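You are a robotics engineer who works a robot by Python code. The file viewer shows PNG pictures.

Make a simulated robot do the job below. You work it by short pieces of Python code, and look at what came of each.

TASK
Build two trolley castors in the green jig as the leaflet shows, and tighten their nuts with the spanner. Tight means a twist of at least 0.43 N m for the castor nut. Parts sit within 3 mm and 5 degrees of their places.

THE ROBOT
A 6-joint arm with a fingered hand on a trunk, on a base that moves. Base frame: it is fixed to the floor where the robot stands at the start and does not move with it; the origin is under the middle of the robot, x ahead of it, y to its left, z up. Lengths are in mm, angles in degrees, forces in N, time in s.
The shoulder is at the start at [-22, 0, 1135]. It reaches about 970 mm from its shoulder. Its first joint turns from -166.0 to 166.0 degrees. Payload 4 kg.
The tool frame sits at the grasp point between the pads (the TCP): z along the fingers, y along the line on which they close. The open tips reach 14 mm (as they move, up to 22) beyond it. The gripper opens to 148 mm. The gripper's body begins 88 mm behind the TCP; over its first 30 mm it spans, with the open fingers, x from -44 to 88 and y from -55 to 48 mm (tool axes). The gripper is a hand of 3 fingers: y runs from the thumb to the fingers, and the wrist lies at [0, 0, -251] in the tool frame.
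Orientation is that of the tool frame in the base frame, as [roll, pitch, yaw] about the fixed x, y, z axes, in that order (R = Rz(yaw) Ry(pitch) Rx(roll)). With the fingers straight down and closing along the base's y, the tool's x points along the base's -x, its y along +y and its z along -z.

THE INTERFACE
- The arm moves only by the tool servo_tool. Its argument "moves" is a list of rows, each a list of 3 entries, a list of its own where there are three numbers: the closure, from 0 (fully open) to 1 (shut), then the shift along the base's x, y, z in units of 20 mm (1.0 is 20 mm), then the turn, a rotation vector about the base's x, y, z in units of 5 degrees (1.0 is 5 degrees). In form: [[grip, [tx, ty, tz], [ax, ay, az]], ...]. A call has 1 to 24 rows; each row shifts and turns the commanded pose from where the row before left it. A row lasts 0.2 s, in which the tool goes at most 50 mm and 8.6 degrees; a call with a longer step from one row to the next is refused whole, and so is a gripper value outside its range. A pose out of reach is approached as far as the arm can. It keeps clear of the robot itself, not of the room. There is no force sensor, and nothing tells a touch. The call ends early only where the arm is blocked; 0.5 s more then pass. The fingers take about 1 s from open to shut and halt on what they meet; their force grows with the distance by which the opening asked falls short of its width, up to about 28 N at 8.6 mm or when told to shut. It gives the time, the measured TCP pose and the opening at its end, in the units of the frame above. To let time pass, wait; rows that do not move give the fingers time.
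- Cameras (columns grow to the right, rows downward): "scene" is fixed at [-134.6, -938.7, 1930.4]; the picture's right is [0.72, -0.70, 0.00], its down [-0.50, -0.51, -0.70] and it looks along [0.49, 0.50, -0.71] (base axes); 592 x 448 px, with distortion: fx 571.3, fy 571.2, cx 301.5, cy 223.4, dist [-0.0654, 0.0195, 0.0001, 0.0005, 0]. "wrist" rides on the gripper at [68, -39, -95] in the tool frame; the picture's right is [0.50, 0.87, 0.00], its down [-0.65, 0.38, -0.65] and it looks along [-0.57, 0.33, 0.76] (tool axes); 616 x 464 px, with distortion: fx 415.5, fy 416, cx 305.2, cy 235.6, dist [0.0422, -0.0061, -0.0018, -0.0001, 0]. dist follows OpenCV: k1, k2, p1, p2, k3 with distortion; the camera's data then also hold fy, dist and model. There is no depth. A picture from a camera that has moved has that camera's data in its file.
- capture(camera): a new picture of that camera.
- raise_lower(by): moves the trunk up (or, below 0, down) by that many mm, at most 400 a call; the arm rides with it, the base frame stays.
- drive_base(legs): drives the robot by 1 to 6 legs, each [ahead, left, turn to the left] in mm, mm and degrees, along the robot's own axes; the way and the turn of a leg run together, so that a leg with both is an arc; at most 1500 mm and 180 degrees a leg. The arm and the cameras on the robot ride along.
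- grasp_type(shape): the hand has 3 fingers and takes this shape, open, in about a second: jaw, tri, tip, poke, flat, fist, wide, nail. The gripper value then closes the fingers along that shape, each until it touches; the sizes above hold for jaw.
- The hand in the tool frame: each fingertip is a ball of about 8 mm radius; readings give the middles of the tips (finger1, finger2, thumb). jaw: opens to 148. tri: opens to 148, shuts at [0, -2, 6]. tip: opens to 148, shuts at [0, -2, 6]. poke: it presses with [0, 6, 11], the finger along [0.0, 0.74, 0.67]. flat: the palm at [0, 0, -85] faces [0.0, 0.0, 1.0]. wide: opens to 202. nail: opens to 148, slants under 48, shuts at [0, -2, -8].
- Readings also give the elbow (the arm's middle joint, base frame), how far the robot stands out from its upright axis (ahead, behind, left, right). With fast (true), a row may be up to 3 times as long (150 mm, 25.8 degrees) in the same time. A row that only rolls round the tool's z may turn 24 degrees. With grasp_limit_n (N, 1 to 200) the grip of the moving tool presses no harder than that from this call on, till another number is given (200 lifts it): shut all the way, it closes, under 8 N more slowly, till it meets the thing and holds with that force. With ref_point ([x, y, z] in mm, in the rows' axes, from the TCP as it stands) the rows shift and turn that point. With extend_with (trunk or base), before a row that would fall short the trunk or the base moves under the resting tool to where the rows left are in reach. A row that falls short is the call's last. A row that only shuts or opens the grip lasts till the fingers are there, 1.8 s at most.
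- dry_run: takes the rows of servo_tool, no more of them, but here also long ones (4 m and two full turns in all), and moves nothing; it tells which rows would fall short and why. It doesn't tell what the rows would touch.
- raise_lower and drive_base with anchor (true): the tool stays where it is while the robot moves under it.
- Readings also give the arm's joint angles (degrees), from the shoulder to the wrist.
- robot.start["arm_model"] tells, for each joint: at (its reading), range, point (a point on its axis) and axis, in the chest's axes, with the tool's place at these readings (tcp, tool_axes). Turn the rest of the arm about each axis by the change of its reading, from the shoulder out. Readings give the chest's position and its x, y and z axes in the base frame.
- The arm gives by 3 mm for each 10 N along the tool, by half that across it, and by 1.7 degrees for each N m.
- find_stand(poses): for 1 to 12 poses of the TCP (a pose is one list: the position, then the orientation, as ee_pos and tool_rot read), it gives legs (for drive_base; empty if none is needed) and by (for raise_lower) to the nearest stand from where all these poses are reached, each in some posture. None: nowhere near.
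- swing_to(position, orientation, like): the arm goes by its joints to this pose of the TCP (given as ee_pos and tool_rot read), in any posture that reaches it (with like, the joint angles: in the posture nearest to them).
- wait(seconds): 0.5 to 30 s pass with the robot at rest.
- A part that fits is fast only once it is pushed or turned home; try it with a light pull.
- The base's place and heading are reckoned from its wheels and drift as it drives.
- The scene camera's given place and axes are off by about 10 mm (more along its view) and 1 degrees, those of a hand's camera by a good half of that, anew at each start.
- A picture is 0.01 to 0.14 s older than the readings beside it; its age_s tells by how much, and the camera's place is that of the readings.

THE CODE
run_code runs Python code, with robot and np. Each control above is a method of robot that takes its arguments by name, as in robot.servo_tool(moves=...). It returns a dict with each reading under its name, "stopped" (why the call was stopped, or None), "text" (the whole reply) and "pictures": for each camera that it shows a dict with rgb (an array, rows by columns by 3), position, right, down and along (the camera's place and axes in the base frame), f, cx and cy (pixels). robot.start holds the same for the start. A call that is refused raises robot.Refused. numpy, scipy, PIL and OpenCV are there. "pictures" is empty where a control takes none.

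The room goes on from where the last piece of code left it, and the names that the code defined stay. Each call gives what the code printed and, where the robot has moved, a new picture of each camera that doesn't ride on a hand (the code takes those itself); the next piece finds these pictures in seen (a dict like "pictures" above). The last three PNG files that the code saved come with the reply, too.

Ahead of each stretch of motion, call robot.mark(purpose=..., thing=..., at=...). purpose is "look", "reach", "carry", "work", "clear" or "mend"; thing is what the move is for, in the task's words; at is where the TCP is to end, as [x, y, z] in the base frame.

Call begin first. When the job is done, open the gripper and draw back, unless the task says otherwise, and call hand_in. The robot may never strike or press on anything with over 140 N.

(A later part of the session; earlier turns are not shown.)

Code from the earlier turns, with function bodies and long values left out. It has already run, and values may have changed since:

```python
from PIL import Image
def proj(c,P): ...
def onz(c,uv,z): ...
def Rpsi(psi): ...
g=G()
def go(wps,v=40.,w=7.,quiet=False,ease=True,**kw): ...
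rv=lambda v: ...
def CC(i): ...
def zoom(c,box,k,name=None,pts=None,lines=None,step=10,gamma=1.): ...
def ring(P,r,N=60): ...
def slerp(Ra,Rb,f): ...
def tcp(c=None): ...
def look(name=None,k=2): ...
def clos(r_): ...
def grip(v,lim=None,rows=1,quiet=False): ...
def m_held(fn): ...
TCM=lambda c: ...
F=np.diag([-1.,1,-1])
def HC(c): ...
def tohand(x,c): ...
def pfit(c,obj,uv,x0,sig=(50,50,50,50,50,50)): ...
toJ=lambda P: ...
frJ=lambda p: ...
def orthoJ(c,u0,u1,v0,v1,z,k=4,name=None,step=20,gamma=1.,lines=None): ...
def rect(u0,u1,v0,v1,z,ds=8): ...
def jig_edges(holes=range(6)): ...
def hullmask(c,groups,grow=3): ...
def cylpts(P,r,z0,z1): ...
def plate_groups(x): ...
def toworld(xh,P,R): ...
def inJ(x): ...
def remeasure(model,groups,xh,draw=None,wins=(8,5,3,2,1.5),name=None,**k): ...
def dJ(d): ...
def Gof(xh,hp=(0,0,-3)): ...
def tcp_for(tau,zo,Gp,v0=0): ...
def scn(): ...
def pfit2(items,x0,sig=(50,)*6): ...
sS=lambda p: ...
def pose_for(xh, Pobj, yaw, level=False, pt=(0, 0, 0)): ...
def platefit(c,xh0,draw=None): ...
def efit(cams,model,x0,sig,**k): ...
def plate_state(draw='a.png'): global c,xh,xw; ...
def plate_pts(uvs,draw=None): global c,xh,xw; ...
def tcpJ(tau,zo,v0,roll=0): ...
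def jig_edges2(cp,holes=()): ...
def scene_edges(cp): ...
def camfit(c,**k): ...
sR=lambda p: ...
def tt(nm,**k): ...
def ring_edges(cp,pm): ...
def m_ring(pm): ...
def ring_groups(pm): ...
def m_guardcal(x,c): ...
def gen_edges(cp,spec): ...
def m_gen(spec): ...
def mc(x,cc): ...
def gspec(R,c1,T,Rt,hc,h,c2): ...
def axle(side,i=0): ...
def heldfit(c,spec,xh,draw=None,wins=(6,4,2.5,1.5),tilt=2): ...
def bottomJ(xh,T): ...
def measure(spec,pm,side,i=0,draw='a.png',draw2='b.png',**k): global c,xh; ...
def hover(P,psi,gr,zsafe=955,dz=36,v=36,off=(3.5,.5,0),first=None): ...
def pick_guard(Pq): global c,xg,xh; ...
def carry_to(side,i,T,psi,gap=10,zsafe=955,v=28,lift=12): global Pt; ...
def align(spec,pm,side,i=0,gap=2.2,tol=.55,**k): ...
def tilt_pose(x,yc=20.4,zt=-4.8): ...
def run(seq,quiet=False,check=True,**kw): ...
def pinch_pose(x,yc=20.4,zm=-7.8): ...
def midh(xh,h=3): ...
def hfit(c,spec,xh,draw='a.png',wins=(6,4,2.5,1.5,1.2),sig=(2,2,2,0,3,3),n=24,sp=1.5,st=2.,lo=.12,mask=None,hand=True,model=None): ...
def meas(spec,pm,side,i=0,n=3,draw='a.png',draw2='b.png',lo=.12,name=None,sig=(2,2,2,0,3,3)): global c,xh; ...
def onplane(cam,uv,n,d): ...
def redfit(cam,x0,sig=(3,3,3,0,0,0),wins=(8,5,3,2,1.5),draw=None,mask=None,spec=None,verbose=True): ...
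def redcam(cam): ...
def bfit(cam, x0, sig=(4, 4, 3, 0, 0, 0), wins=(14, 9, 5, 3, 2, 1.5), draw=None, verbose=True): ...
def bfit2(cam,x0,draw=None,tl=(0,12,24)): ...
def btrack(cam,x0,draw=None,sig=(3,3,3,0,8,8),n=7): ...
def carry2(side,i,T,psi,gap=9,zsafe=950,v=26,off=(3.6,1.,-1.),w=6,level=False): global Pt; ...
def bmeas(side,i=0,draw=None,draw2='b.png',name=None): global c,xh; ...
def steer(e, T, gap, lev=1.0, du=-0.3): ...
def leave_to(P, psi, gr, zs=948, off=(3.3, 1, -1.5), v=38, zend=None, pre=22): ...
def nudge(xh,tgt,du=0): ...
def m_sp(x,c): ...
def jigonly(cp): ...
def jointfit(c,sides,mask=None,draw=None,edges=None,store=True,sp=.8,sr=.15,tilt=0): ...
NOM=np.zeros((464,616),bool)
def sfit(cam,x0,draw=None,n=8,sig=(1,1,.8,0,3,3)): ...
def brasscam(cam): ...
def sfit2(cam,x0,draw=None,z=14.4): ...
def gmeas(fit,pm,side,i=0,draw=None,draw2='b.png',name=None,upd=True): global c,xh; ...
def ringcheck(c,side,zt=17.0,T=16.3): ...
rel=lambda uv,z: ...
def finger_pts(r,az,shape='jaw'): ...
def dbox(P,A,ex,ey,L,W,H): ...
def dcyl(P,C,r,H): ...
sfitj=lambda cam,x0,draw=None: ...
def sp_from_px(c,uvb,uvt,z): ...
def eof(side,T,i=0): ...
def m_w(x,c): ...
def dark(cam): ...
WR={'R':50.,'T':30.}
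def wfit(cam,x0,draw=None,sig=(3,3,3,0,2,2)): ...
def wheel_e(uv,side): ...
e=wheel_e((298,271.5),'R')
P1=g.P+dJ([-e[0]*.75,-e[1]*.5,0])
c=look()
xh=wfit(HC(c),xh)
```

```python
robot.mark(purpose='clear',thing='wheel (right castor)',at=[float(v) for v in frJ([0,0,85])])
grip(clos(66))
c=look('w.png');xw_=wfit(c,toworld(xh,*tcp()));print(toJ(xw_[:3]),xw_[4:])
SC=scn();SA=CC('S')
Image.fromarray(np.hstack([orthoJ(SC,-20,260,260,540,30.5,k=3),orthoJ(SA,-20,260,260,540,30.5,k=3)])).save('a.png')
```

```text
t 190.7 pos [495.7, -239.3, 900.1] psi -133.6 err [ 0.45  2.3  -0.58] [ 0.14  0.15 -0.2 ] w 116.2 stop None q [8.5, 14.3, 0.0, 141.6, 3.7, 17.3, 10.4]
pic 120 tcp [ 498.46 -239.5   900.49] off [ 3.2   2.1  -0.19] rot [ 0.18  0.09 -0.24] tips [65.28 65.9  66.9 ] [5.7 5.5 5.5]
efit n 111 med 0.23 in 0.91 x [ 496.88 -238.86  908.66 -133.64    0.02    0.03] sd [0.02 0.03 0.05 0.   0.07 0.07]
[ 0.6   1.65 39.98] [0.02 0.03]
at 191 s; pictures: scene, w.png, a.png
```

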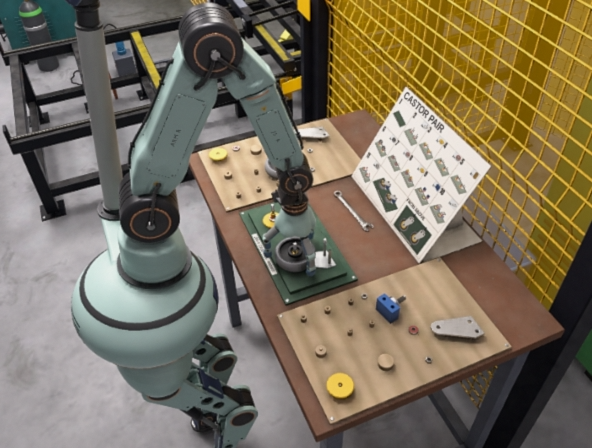

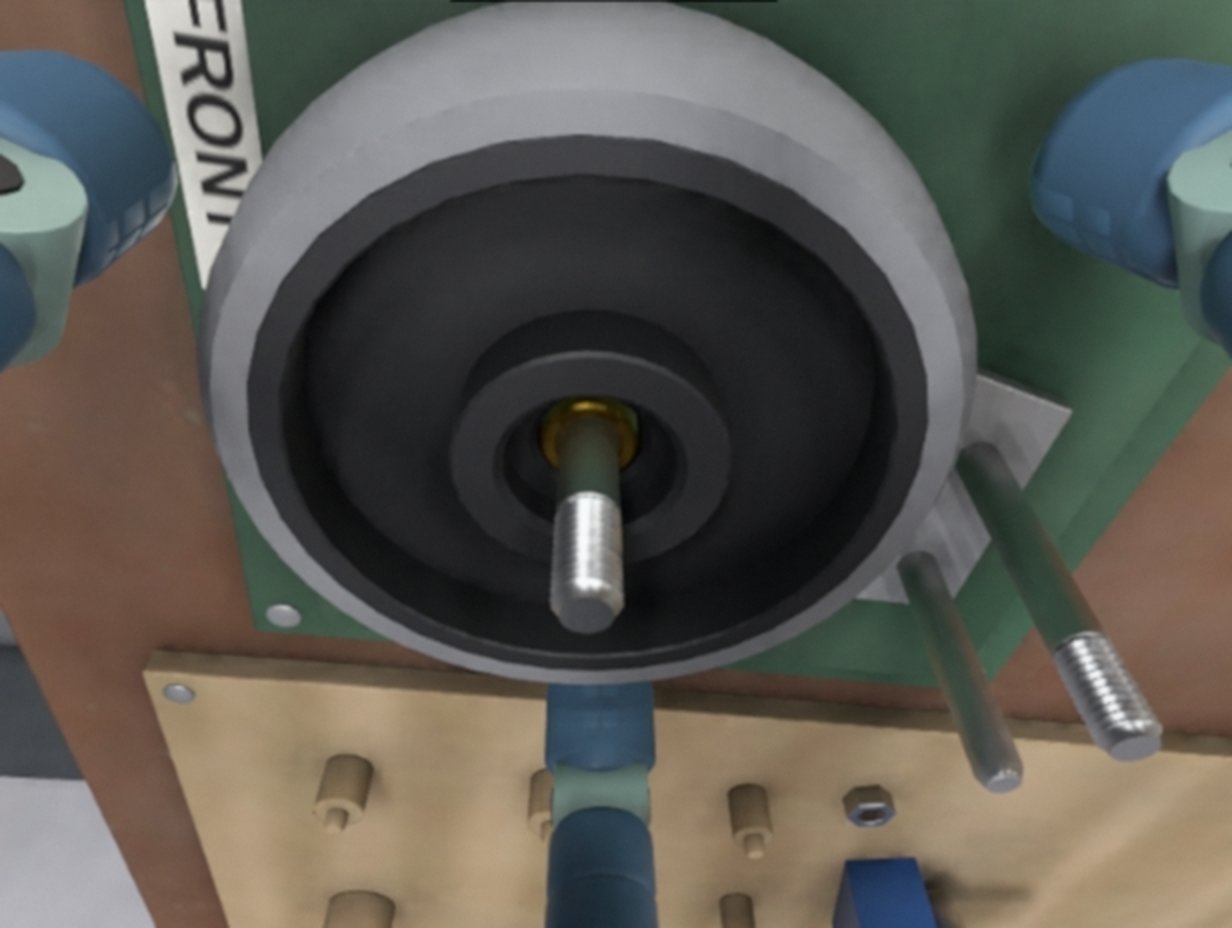

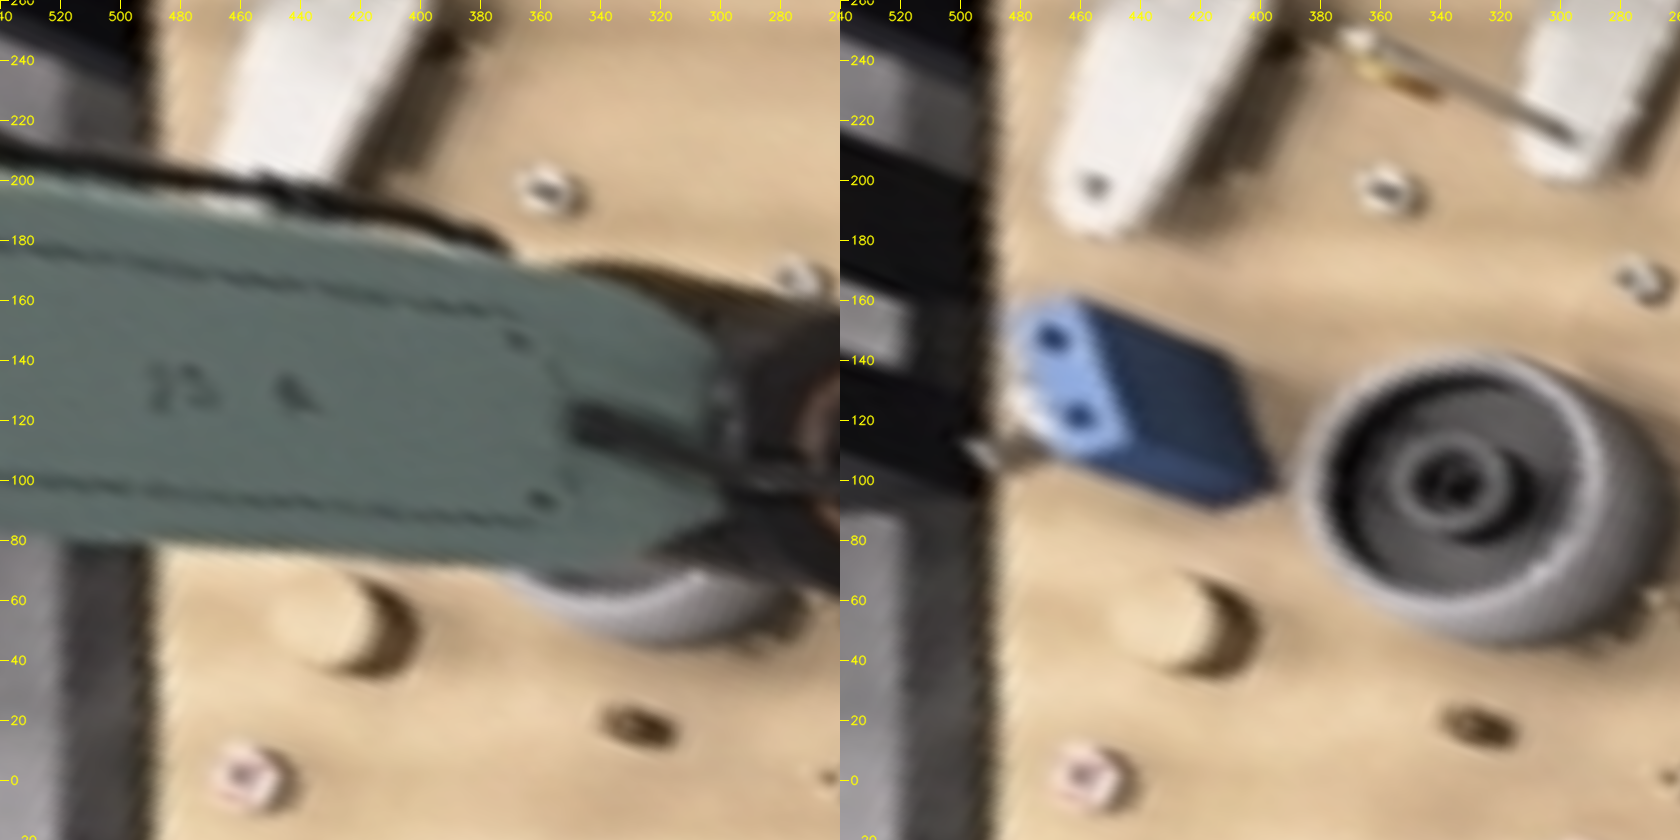

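```python
Pw=frJ([105.6,350.0,17.5]);ps=-145.4
robot.mark(purpose='reach',thing='wheel (left castor)',at=[float(v) for v in Pw-[0,0,8]])
leave_to(Pw+[0,0,26],ps,clos(66),zs=960,off=(5,2,-2),pre=30)
c=look('w.png');xw_=wfit(c,np.r_[Pw,0,0,0],sig=(4,4,2,0,1,1));xh=tohand(xw_,c);xh[3]=0;print(toJ(xw_[:3]),xh)
```

```text
t 193.8 pos [715.4, 46.2, 914.3] psi -145.6 err [-1.4   1.07  0.13] [-0.09  0.3  -0.2 ] w 116.2 stop None q [-37.2, 31.7, 0.0, 103.5, -6.8, 39.6, 76.7]
pic 121 tcp [715.92  46.67 914.5 ] off [-0.88  1.54  0.33] rot [-0.14  0.05 -0.28] tips [65.28 65.9  66.9 ] [5.7 5.5 5.5]
efit n 114 med 0.13 in 0.89 x [720.41  47.06 889.91   0.     6.28   3.23] sd [0.02 0.03 0.06 0.   0.08 0.08]
[104.33 349.44  21.24] [ -3.99   2.17 -24.59   0.    -7.1    0.98]
at 194 s; pictures: scene, w.png
```

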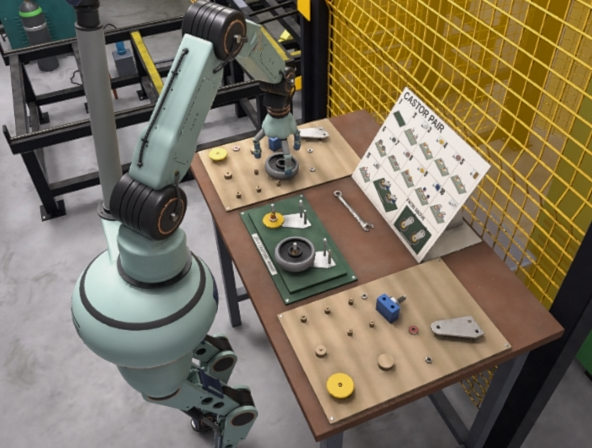

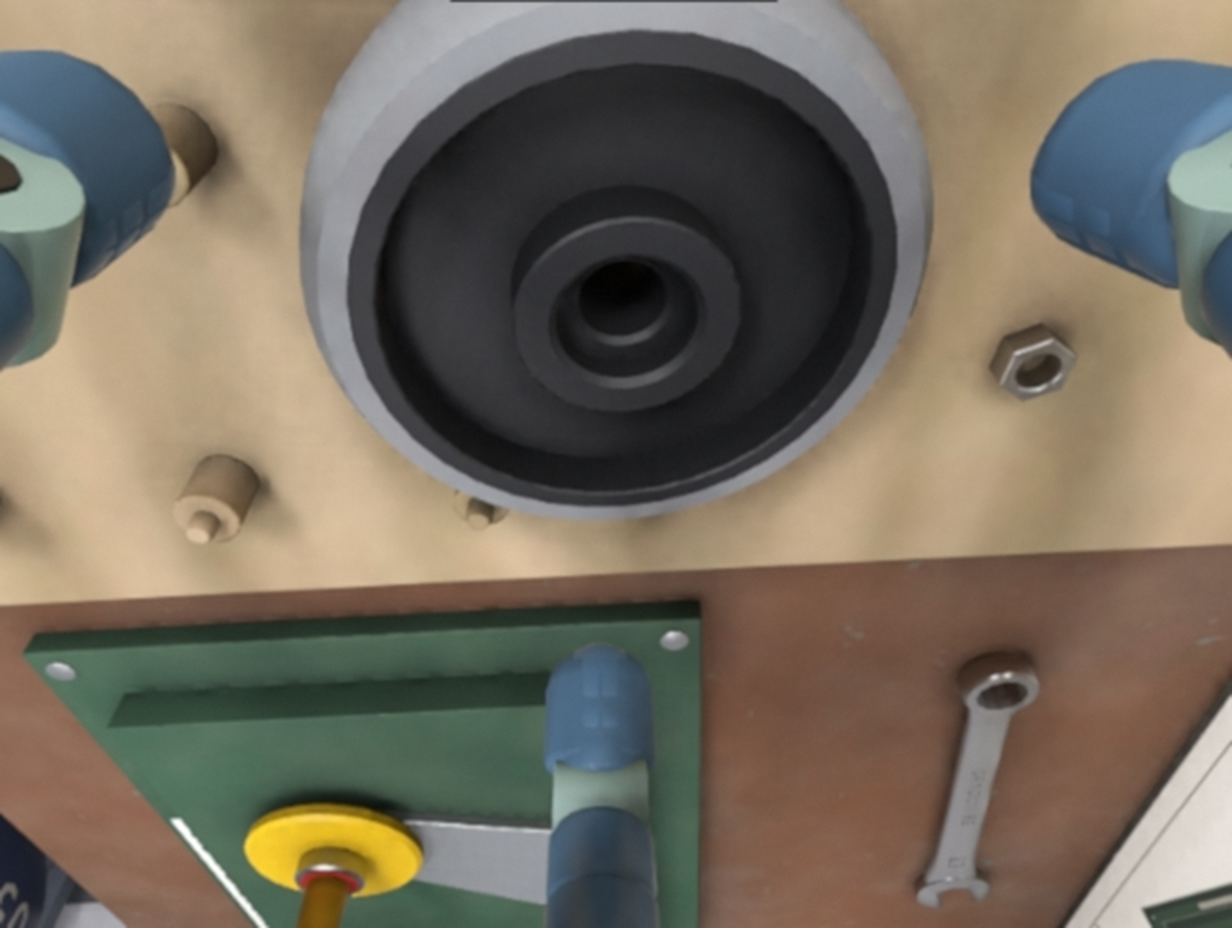

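```python
Rt=rv([xw_[4],xw_[5],0])@Rpsi(ps);Pg=xw_[:3]-Rt@F@np.array([0,0,8.])
P0=tcp()[0];Pn=g.P+(Pg-P0)*[.75,.75,1]
go([(np.r_[Pn[:2],g.P[2]-10],slerp(g.R,Rt,.8),g.grip),(Pn,Rt,g.grip)],v=9,w=3)
c=look();xh=wfit(HC(c),[0,0,8,0,0,0],sig=(4,4,3,0,2,2))
assert np.hypot(*xh[:2])<3.8 and 5.5<xh[2]<12
grip(clos(46),10)
c=look('w.png');xh=wfit(HC(c),xh);print(g.last['width'])
```

```text
t 195.2 pos [719.8, 46.7, 881.4] psi -145.6 err [-0.03  0.62 -0.24] [-0.11 -0.2  -0.25] w 116.2 stop None q [-33.4, 36.6, 0.0, 101.3, 4.6, 38.1, 63.9]
pic 122 tcp [722.55  46.56 879.89] off [ 2.72  0.48 -1.75] rot [-0.1  -0.18 -0.29] tips [65.28 65.9  66.9 ] [5.7 5.5 5.5]
efit n 114 med 0.17 in 0.91 x [ 0.43 -2.1   8.8   0.   -0.25 -0.27] sd [0.02 0.02 0.04 0.   0.06 0.06]
t 196.7 pos [719.6, 46.8, 881.1] psi -145.6 err [-0.23  0.72 -0.54] [-0.11 -0.2  -0.25] w 94.4 stop None q [-33.4, 36.6, 0.0, 101.3, 4.6, 38.0, 64.0]
pic 123 tcp [722.37  46.66 879.58] off [ 2.54  0.58 -2.06] rot [-0.11 -0.2  -0.3 ] tips [53.45 53.59 58.  ] [6.1 6.2 6. ]
efit n 113 med 0.19 in 0.93 x [-0.03 -2.2  10.08  0.   -0.17 -0.28] sd [0.02 0.02 0.04 0.   0.06 0.06]
94.4
at 197 s; pictures: scene, w.png
```

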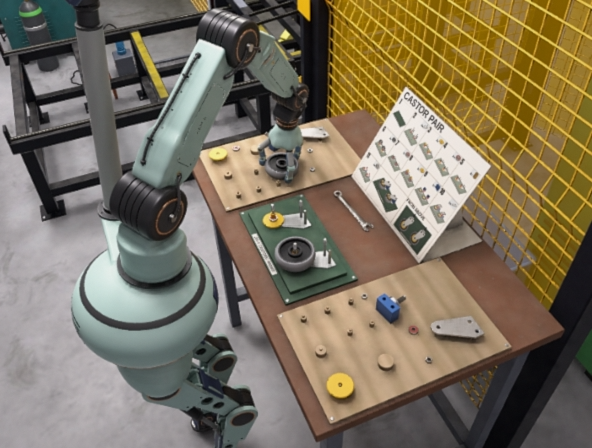

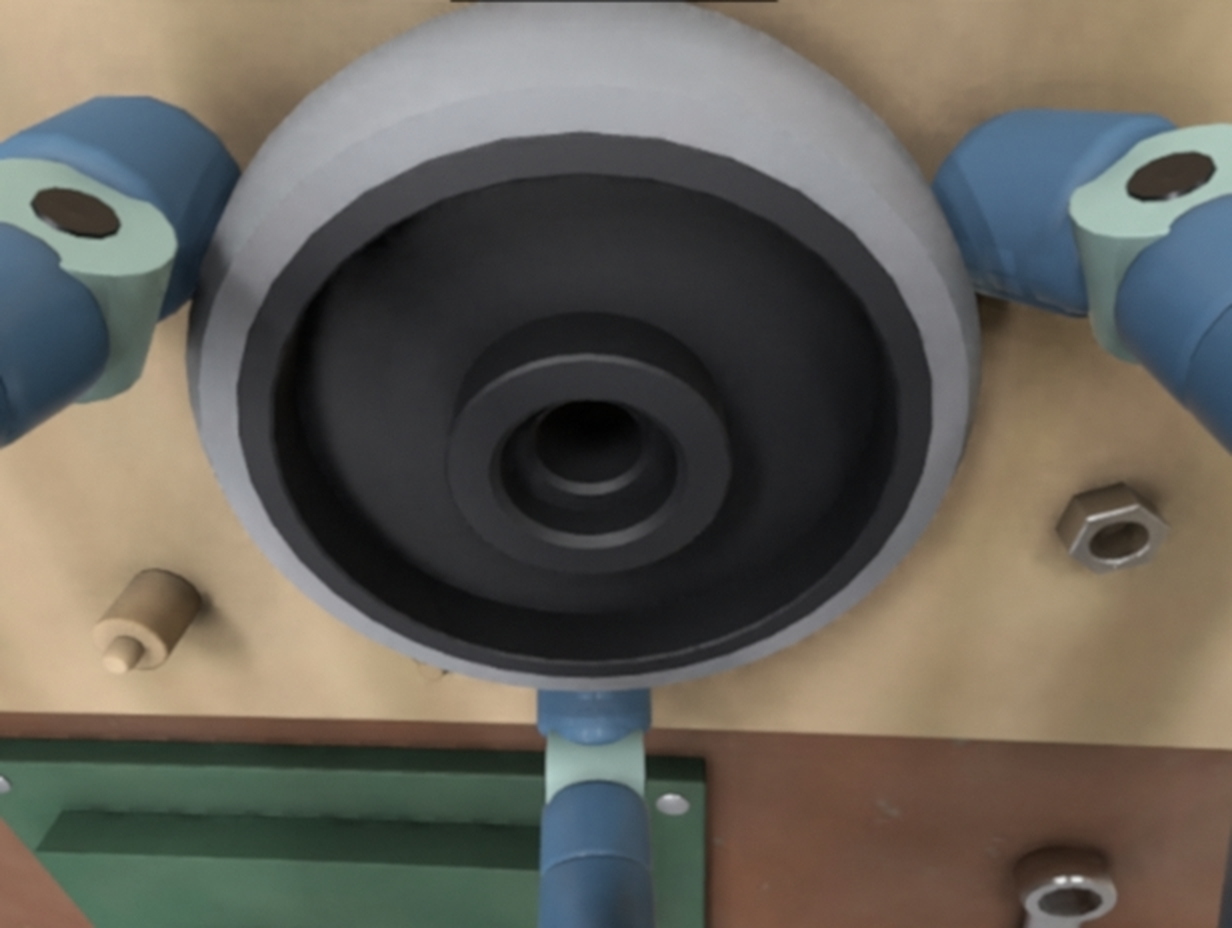

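```python
robot.mark(purpose='carry',thing='wheel (left castor)',at=[float(v) for v in frJ(axle('L')+[0,0,28])])
go([(g.P+[0,0,32],g.R,g.grip)],v=10)
c=look();xh=wfit(HC(c),xh);assert 7<xh[2]<13 and np.hypot(*xh[4:])<3
carry2('L',0,30,ps,gap=7,off=(3.6,2,-1.),v=30,zsafe=966)
pl=g.plates['L'].copy();e=gmeas(wfit,WR,'L',draw='a.png',draw2=None,upd=False);g.plates['L']=pl;e=eof('L',30);print(e)
```

```text
t 198.1 pos [721.7, 47.7, 912.3] psi -145.6 err [ 1.87  1.62 -1.34] [-0.19 -0.25 -0.25] w 94.3 stop None q [-33.8, 33.2, 0.0, 100.8, 4.1, 41.7, 65.0]
pic 124 tcp [722.95  48.29 912.03] off [ 3.12  2.21 -1.61] rot [-0.06 -0.21 -0.24] tips [53.45 53.45 58.  ] [6.1 6.5 6. ]
efit n 114 med 0.19 in 0.95 x [-0.09 -2.22 10.02  0.   -0.08 -0.28] sd [0.02 0.02 0.04 0.   0.06 0.06]
t 200.5 pos [548.0, -102.6, 956.0] psi -145.6 err [ 0.37  1.85 -2.39] [-0.11  0.16 -0.2 ] w 94.3 stop None q [-19.5, 6.3, 0.0, 138.2, -4.9, 29.1, 57.9]
pic 125 tcp [ 549.26 -102.47  955.74] off [ 1.64  1.98 -2.66] rot [-0.03  0.17 -0.24] tips [53.45 53.45 58.  ] [6.1 6.5 6. ]
efit n 112 med 0.19 in 0.96 x [-0.07 -2.   10.08  0.   -0.03 -0.3 ] sd [0.02 0.02 0.04 0.   0.06 0.06]
efit n 198 med 0.25 in 0.82 x [ 0.44  0.94  1.26  0.12 -0.24  0.09  0.21 -0.25 -0.14  0.    0.  ] sd [0.19 0.28 0.14 0.04 0.04 0.02 0.16 0.47 0.38 0.   0.  ]
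bottom - stud top [-1.38  0.74  6.41] tilt [-0.05  0.19] off [ 2.55  3.07 -1.66] xh [-0.07 -2.   10.08  0.   -0.03 -0.3 ]
[-1.17  0.49  6.41]
at 200 s; pictures: scene, a.png
```

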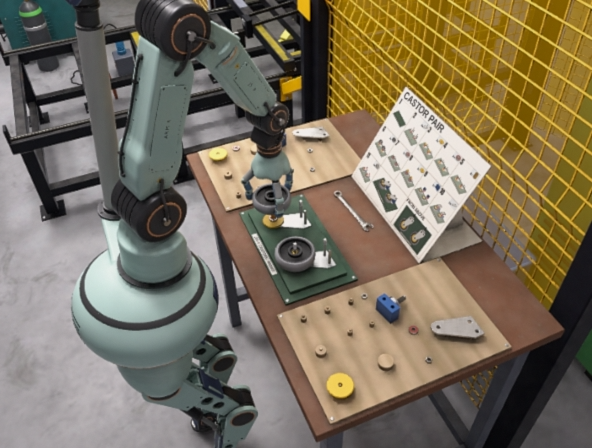

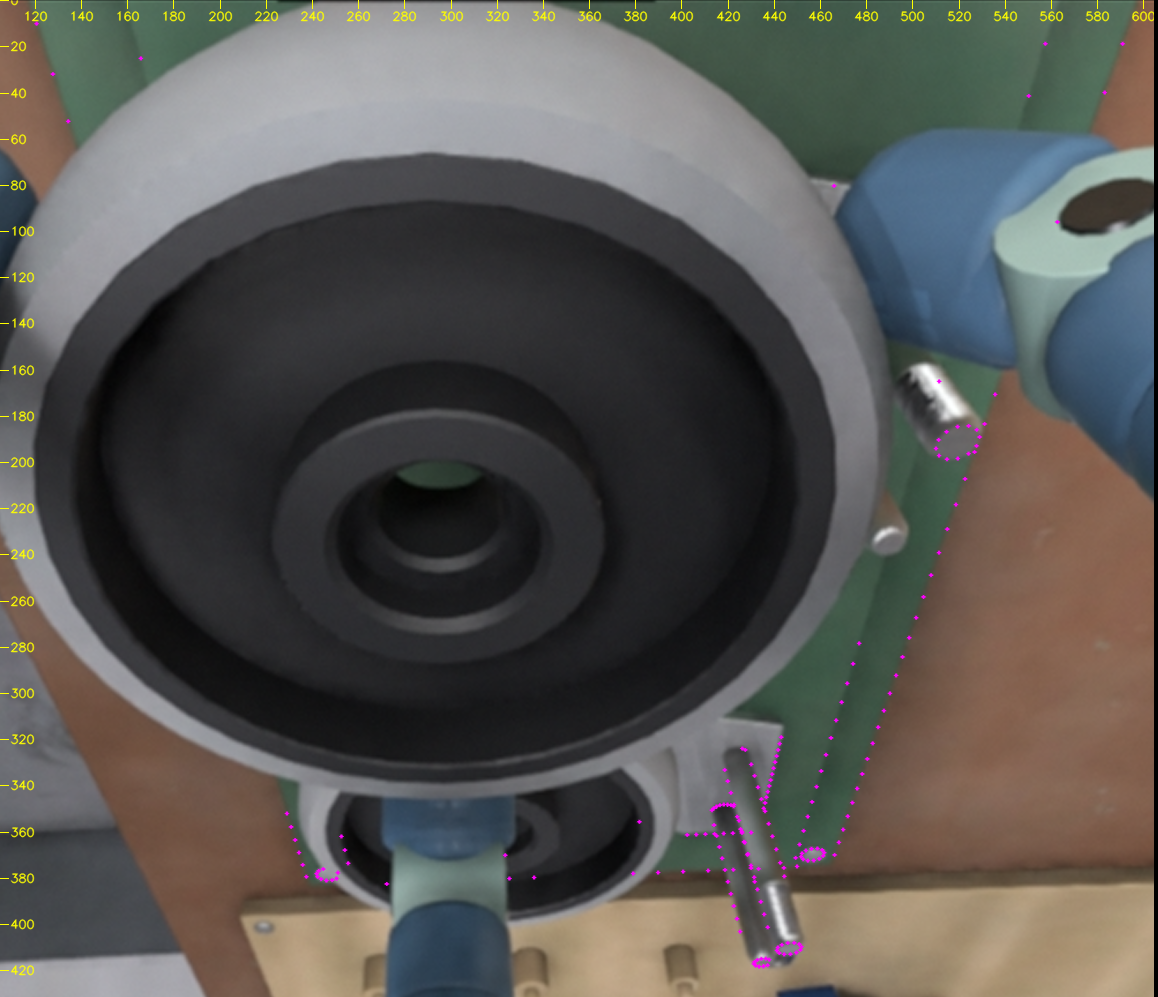

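```python
P1=g.P+dJ([-e[0]*.5,-e[1]*.5,0])
go([(P1+[0,0,-7],g.R,g.grip),(P1+dJ([-.4,0,-e[2]-31]),g.R,g.grip)],v=7)
c=look();xh=wfit(HC(c),xh);e=eof('L',30);print(e)
def studtop(c,side,i=0,draw=None,r=2.93):
    x=efit([c],m_gen([(r,0,70,290,24),(3.95,-8,None,-1.5,8)]),np.r_[frJ(axle(side,i)),0,0,0],[2,2,0,0,0,0],wins=(10,6,4,2.5,1.5),draw=draw,masks=[NOM]);return proj(c,x[:3])[0]
uv=studtop(c,'L');print(uv,wheel_e(uv,'L'))
zoom(c,(230,165,360,295),7,'a.png',gamma=.6,pts=[uv])
```

```text
t 202.3 pos [548.8, -103.6, 921.0] psi -145.6 err [1.09 1.14 0.01] [-0.17  0.25 -0.2 ] w 94.2 stop None q [-19.0, 12.1, 0.0, 139.2, -6.3, 22.3, 59.0]
pic 126 tcp [ 549.82 -104.23  920.2 ] off [ 2.11  0.51 -0.78] rot [-0.09  0.17 -0.12] tips [53.45 53.45 56.6 ] [6.1 6.5 5.8]
efit n 114 med 0.17 in 0.96 x [ 0.06 -1.75 10.03  0.   -0.02 -0.32] sd [0.02 0.02 0.04 0.   0.05 0.06]
[ -0.38  -2.65 -30.18]
efit n 38 med 0.25 in 0.89 x [ 550.14 -102.16  930.41    0.      0.      0.  ] sd [0.03 0.05 0.   0.   0.   0.  ]
[299.03 235.89] [-1.01 -1.1  31.56]
at 202 s; pictures: scene, a.png
```

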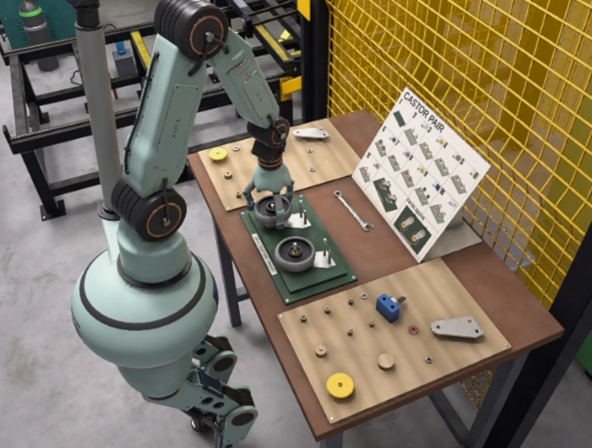

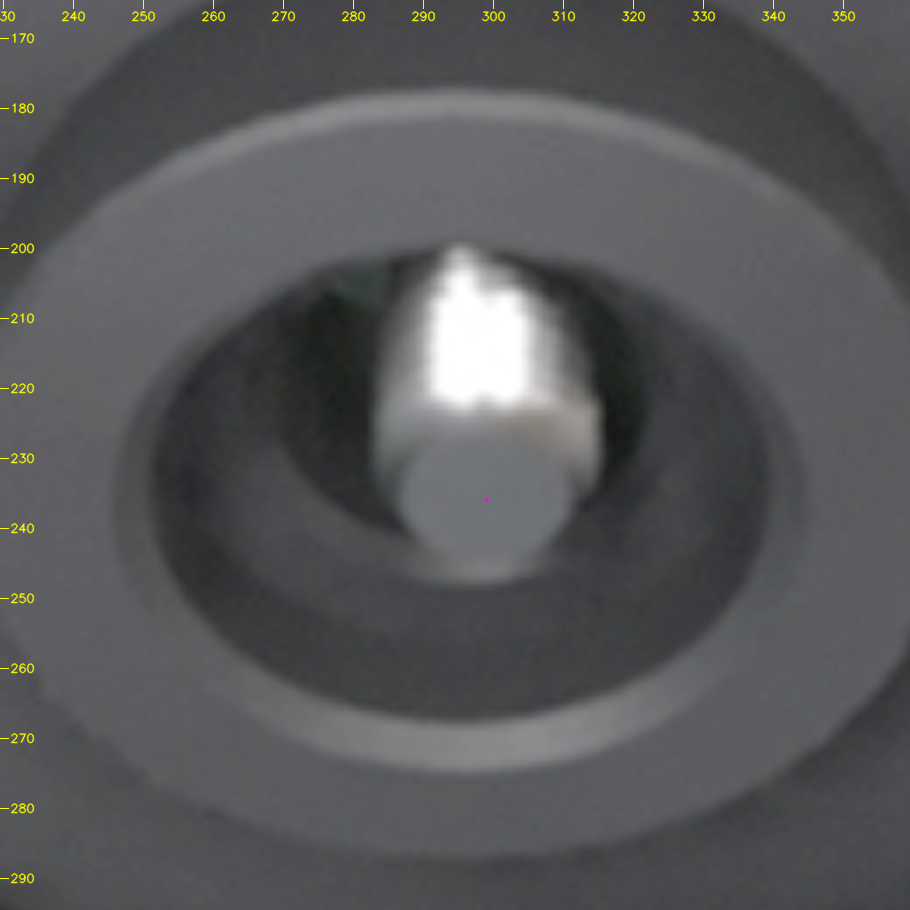

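```python
e=wheel_e(uv,'L')
P1=g.P+dJ([-e[0]*.6,-e[1]*.5,0])
go([(P1+[0,0,-2],g.R,g.grip),(P1+[0,0,19.5-e[2]],g.R,g.grip)],v=4,ease=False)
c=look();xh=wfit(HC(c),xh);uv=studtop(c,'L');e=wheel_e(uv,'L');print(uv,e)
zoom(c,(230,175,360,305),7,'b.png',gamma=.6,pts=[uv])
assert np.hypot(*e[:2])<1.7 and 17<e[2]<22.5
P1=g.P+dJ([-e[0]*.6,-e[1]*.5,0])
go([(P1+[0,0,-1.5],g.R,g.grip),(P1+[0,0,9.8-e[2]],g.R,g.grip)],v=3,ease=False)
c=look();xh=wfit(HC(c),xh);print(eof('L',30)+[0,0,61.74])
zoom(c,(220,175,370,335),6,'a.png',gamma=.6)
```

```text
t 203.5 pos [550.2, -103.5, 909.5] psi -145.6 err [1.73 0.95 0.58] [-0.17  0.25 -0.2 ] w 94.2 stop None q [-18.9, 14.2, 0.0, 139.1, -6.9, 20.3, 59.5]
pic 127 tcp [ 551.72 -103.74  908.63] off [ 3.25  0.72 -0.29] rot [-0.04  0.13 -0.17] tips [53.61 53.45 56.6 ] [5.7 6.5 5.8]
efit n 113 med 0.17 in 0.97 x [ 0.08 -1.72 10.07  0.   -0.03 -0.29] sd [0.02 0.02 0.04 0.   0.05 0.06]
efit n 40 med 0.31 in 0.78 x [ 550.1  -102.32  930.41    0.      0.      0.  ] sd [0.03 0.04 0.   0.   0.   0.  ]
[292.56 273.62] [ 0.57  0.18 20.03]
t 204.9 pos [548.5, -103.3, 902.0] psi -145.6 err [0.38 1.11 3.31] [-0.06  0.08 -0.2 ] w 94.1 stop None q [-18.7, 15.4, 0.0, 139.5, -6.9, 18.6, 59.4]
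pic 128 tcp [ 551.38 -104.24  901.93] off [3.26 0.17 3.24] rot [ 0.07  0.02 -0.19] tips [54.62 53.5  56.6 ] [5.9 6.4 5.8]
efit n 113 med 0.11 in 0.95 x [-0.14 -1.46 10.93  0.   -0.65  0.15] sd [0.02 0.02 0.03 0.   0.05 0.05]
[ 1.31 -1.62 14.19]
at 205 s; pictures: scene, b.png, a.png
```

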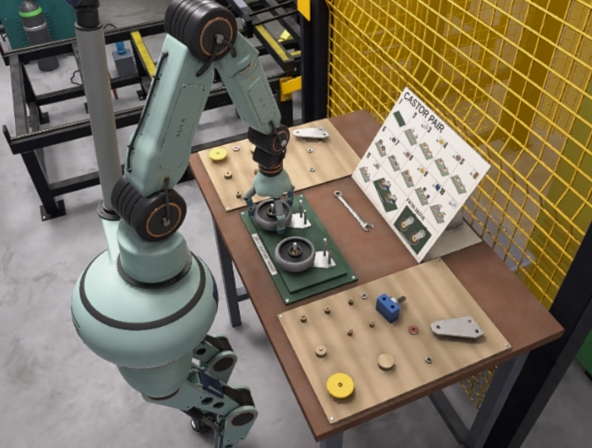

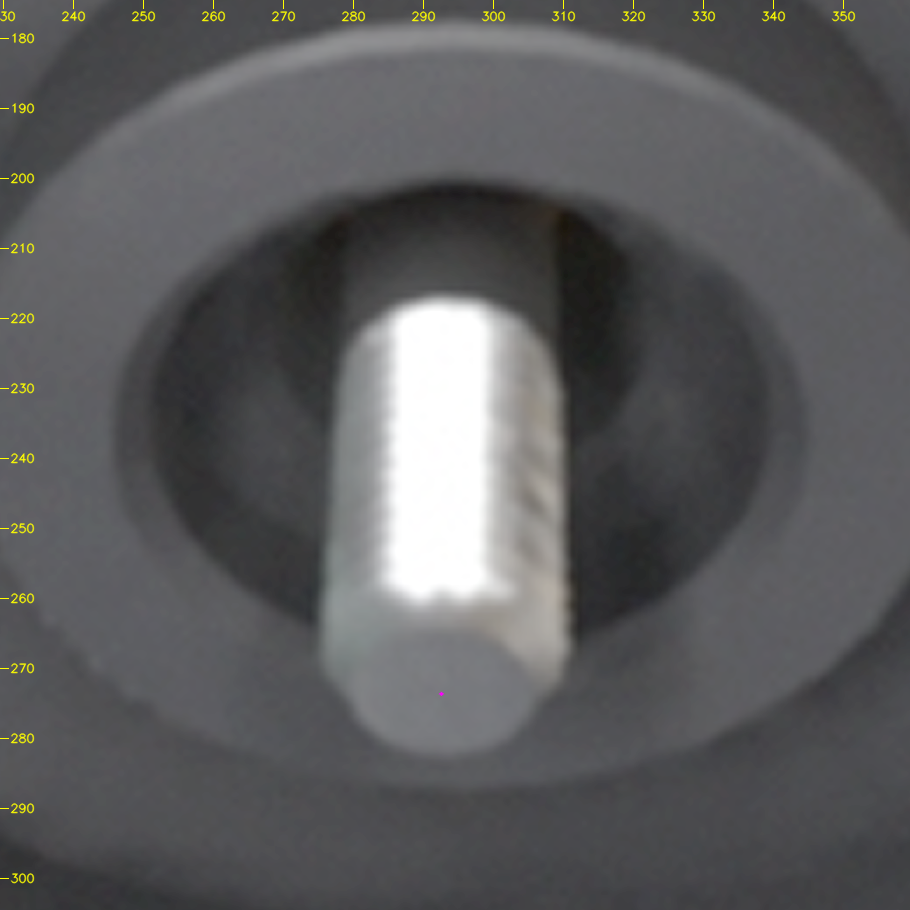

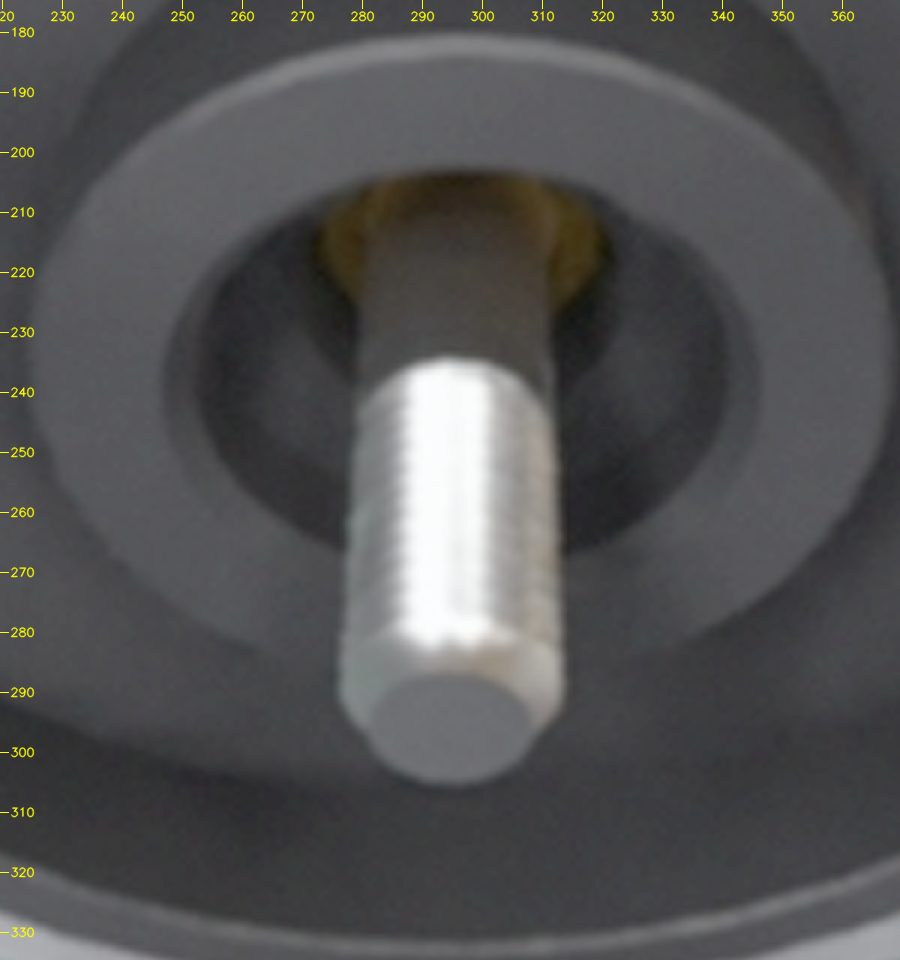

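```python
pl=g.plates['L'].copy();x=jointfit(c,'L',mask=hullmask(HC(c),ring_groups(WR)(xh)),draw='b.png',tilt=.7);c=CC(c['id'])
uv=studtop(c,'L');e=wheel_e(uv,'L');print(uv,e,toworld(xh,*tcp())[4:],toJ(onz(c,uv,frJ(axle('L'))[2])))
```

```text
efit n 223 med 0.28 in 0.75 x [-1.52  1.17  0.36  0.16 -0.14  0.15 -0.23 -0.24  0.07  0.05 -0.08] sd [0.27 0.24 0.21 0.05 0.05 0.05 0.21 0.25 0.12 0.15 0.11]
efit n 40 med 0.26 in 0.88 x [ 548.87 -102.03  930.41    0.      0.      0.  ] sd [0.03 0.03 0.   0.   0.   0.  ]
[294.53 296.23] [ 0.45  0.58 14.3 ] [0.85 0.13] [ -0.95 148.01  61.74]
at 205 s; pictures: b.png
```

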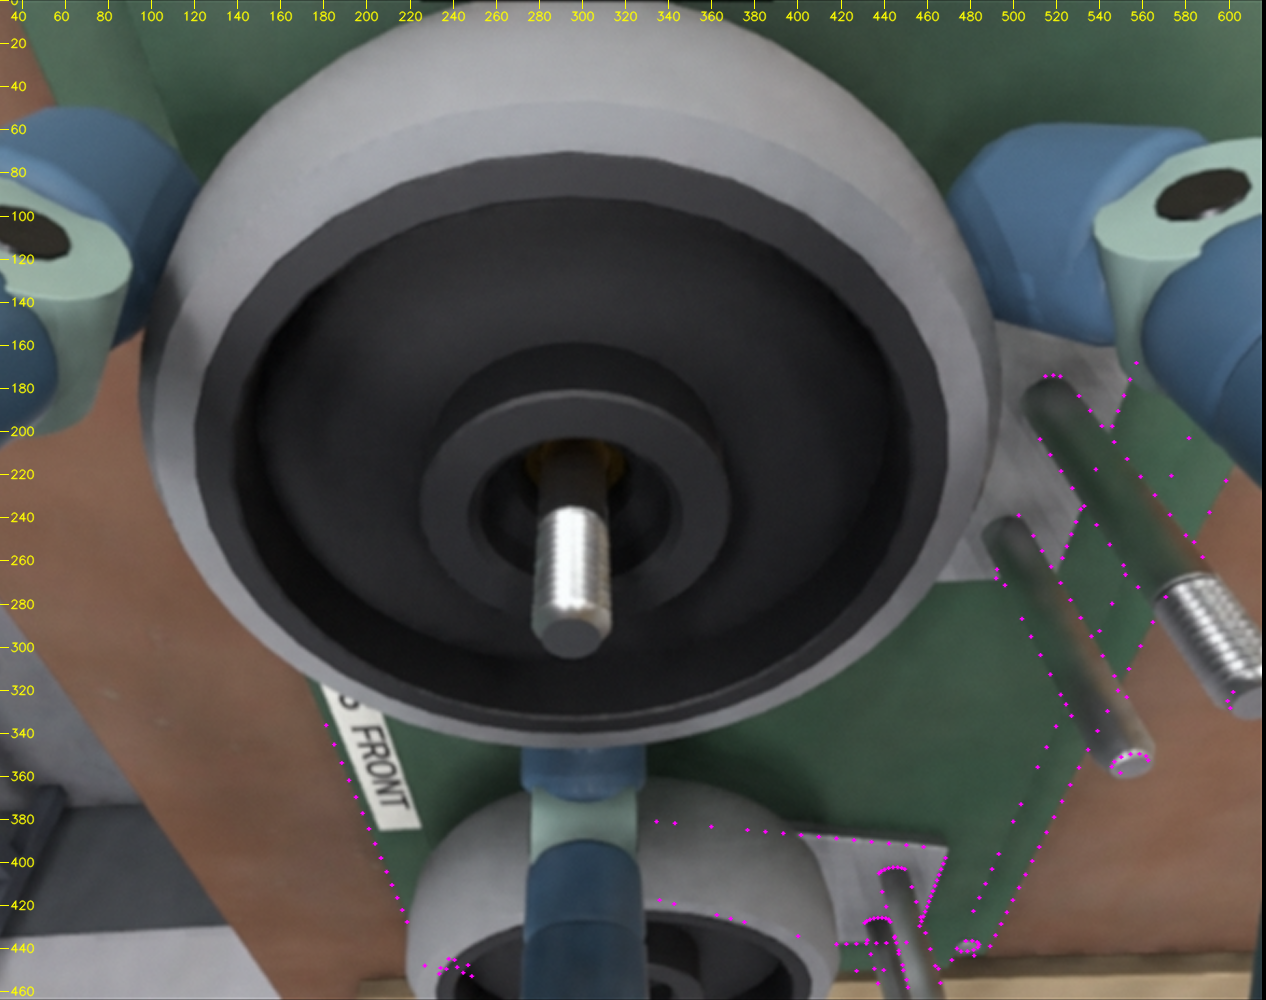

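```python
robot.mark(purpose='work',thing='wheel (left castor)',at=[float(v) for v in frJ([0,150,30])])
P0=g.P.copy();sh=dJ([-.5,-.9,0])
run([(P0+[0,0,3]+sh*.5,g.R,g.grip),(P0+[0,0,3]+sh,g.R,g.grip),(P0+[0,0,1.5]+sh,g.R,g.grip),(P0+sh,g.R,g.grip)])
c=look();xh=wfit(HC(c),xh);x=jointfit(c,'L',mask=hullmask(HC(c),ring_groups(WR)(xh)),tilt=.7);c=CC(c['id']);uv=studtop(c,'L');e=wheel_e(uv,'L');print(uv,e)
zoom(c,(220,175,370,335),6,'a.png',gamma=.6)
```

```text
t 206.2 pos [548.7, -103.6, 899.1] psi -145.6 err [1.37 1.47 0.41] [-0.11  0.16 -0.2 ] w 94.1 stop None q [-18.8, 15.7, 0.0, 139.5, -7.4, 18.3, 59.9]
pic 129 tcp [ 549.62 -104.06  897.77] off [ 2.29  1.01 -0.92] rot [ 0.01  0.15 -0.15] tips [54.62 53.5  56.6 ] [5.9 6.4 5.8]
efit n 111 med 0.11 in 0.96 x [-0.44 -1.41 10.39  0.   -0.67 -0.17] sd [0.02 0.02 0.03 0.   0.05 0.05]
efit n 225 med 0.27 in 0.79 x [ 0.11  1.91  1.27 -0.08 -0.22  0.01  0.07  0.04 -0.16  0.02  0.12] sd [0.17 0.24 0.13 0.04 0.05 0.02 0.15 0.23 0.1  0.11 0.08]
efit n 40 med 0.19 in 0.95 x [ 549.38 -100.88  930.41    0.      0.      0.  ] sd [0.03 0.03 0.   0.   0.   0.  ]
[296.38 305.18] [ 0.22  0.11 10.74]
at 206 s; pictures: scene, a.png
```

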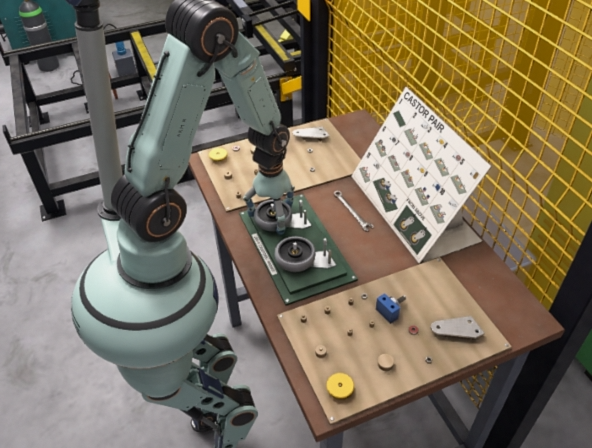

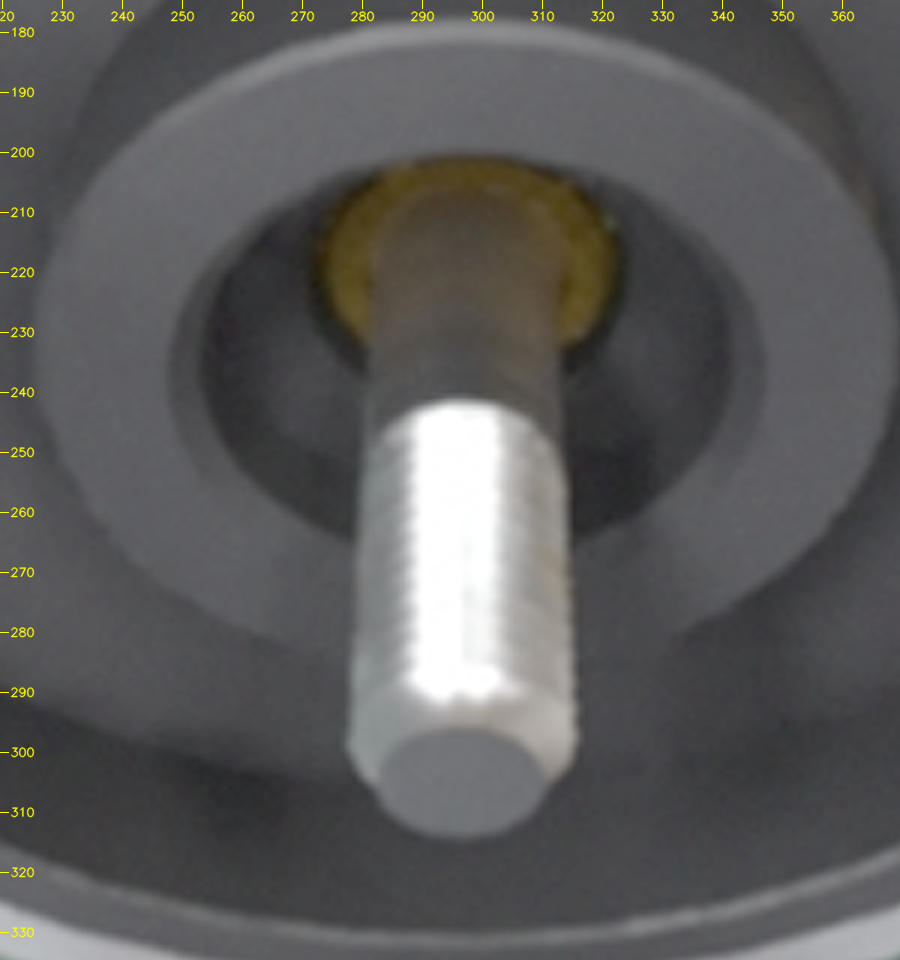

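```python
robot.mark(purpose='clear',thing='wheel (left castor)',at=[float(v) for v in frJ([0,150,85])])
grip(clos(66))
c=look('a.png');xh=wfit(HC(c),xh);x=jointfit(c,'L',mask=hullmask(HC(c),ring_groups(WR)(xh)),tilt=.3);c=CC(c['id']);xw_=toworld(xh,*tcp());print(toJ(xw_[:3]),xw_[4:])
assert toJ(xw_[:3])[2]<41.2
Pb=frJ([12,505,-5.3])
robot.mark(purpose='reach',thing='second bearing (left castor)',at=[float(v) for v in Pb-[0,0,3]])
leave_to(Pb+[0,0,62],ps,clos(80),zs=958,off=(3.5,2,-2),pre=40)
q=robot.grasp_type(shape='nail');g.last=q;g.grip=0.
c=look('w.png');xb=bfit(c,np.r_[Pb,0,0,0]);xh=tohand(xb,c);xh[3]=0;print(toJ(xb[:3]),xh)
```

```text
t 211.4 pos [548.1, -103.9, 898.5] psi -145.6 err [ 0.77  1.17 -0.19] [-0.17  0.25 -0.2 ] w 110.1 stop None q [-18.7, 15.9, 0.0, 139.6, -7.6, 18.2, 60.1]
pic 130 tcp [ 548.54 -103.75  898.07] off [ 1.22  1.32 -0.63] rot [-0.07  0.13 -0.23] tips [66.64 66.42 66.8 ] [5.9 6.3 4.9]
efit n 113 med 0.13 in 0.95 x [-1.52 -1.95 10.09  0.   -0.    0.07] sd [0.02 0.02 0.04 0.   0.05 0.06]
efit n 229 med 0.27 in 0.80 x [ 0.49  0.89 -0.12 -0.05 -0.18  0.07 -0.22  0.37 -0.02 -0.05 -0.02] sd [0.15 0.24 0.13 0.04 0.05 0.02 0.14 0.22 0.1  0.09 0.08]
[ -0.89 149.69  39.33] [-0.09 -0.1 ]
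t 214.5 pos [690.3, 224.1, 927.6] psi -145.7 err [2.56 0.5  0.23] [-0.2   0.11 -0.3 ] w 141.4 stop None q [-55.9, 38.3, 0.0, 90.9, -8.1, 47.3, 95.6]
pic 131 tcp [691.63 223.84 926.24] off [ 3.89  0.25 -1.13] rot [-0.07 -0.09 -0.21] tips [82.82 82.47 81.6 ] [5.1 6.  6.4]
efit n 76 med 0.12 in 0.75 x [691.8  224.27 859.32   0.     0.     0.  ] sd [0.07 0.15 0.36 0.   0.   0.  ]
[ 13.01 503.96  -9.36] [ -0.35  -0.38 -66.92   0.    -0.11  -0.03]
at 215 s; pictures: scene, a.png, w.png
```

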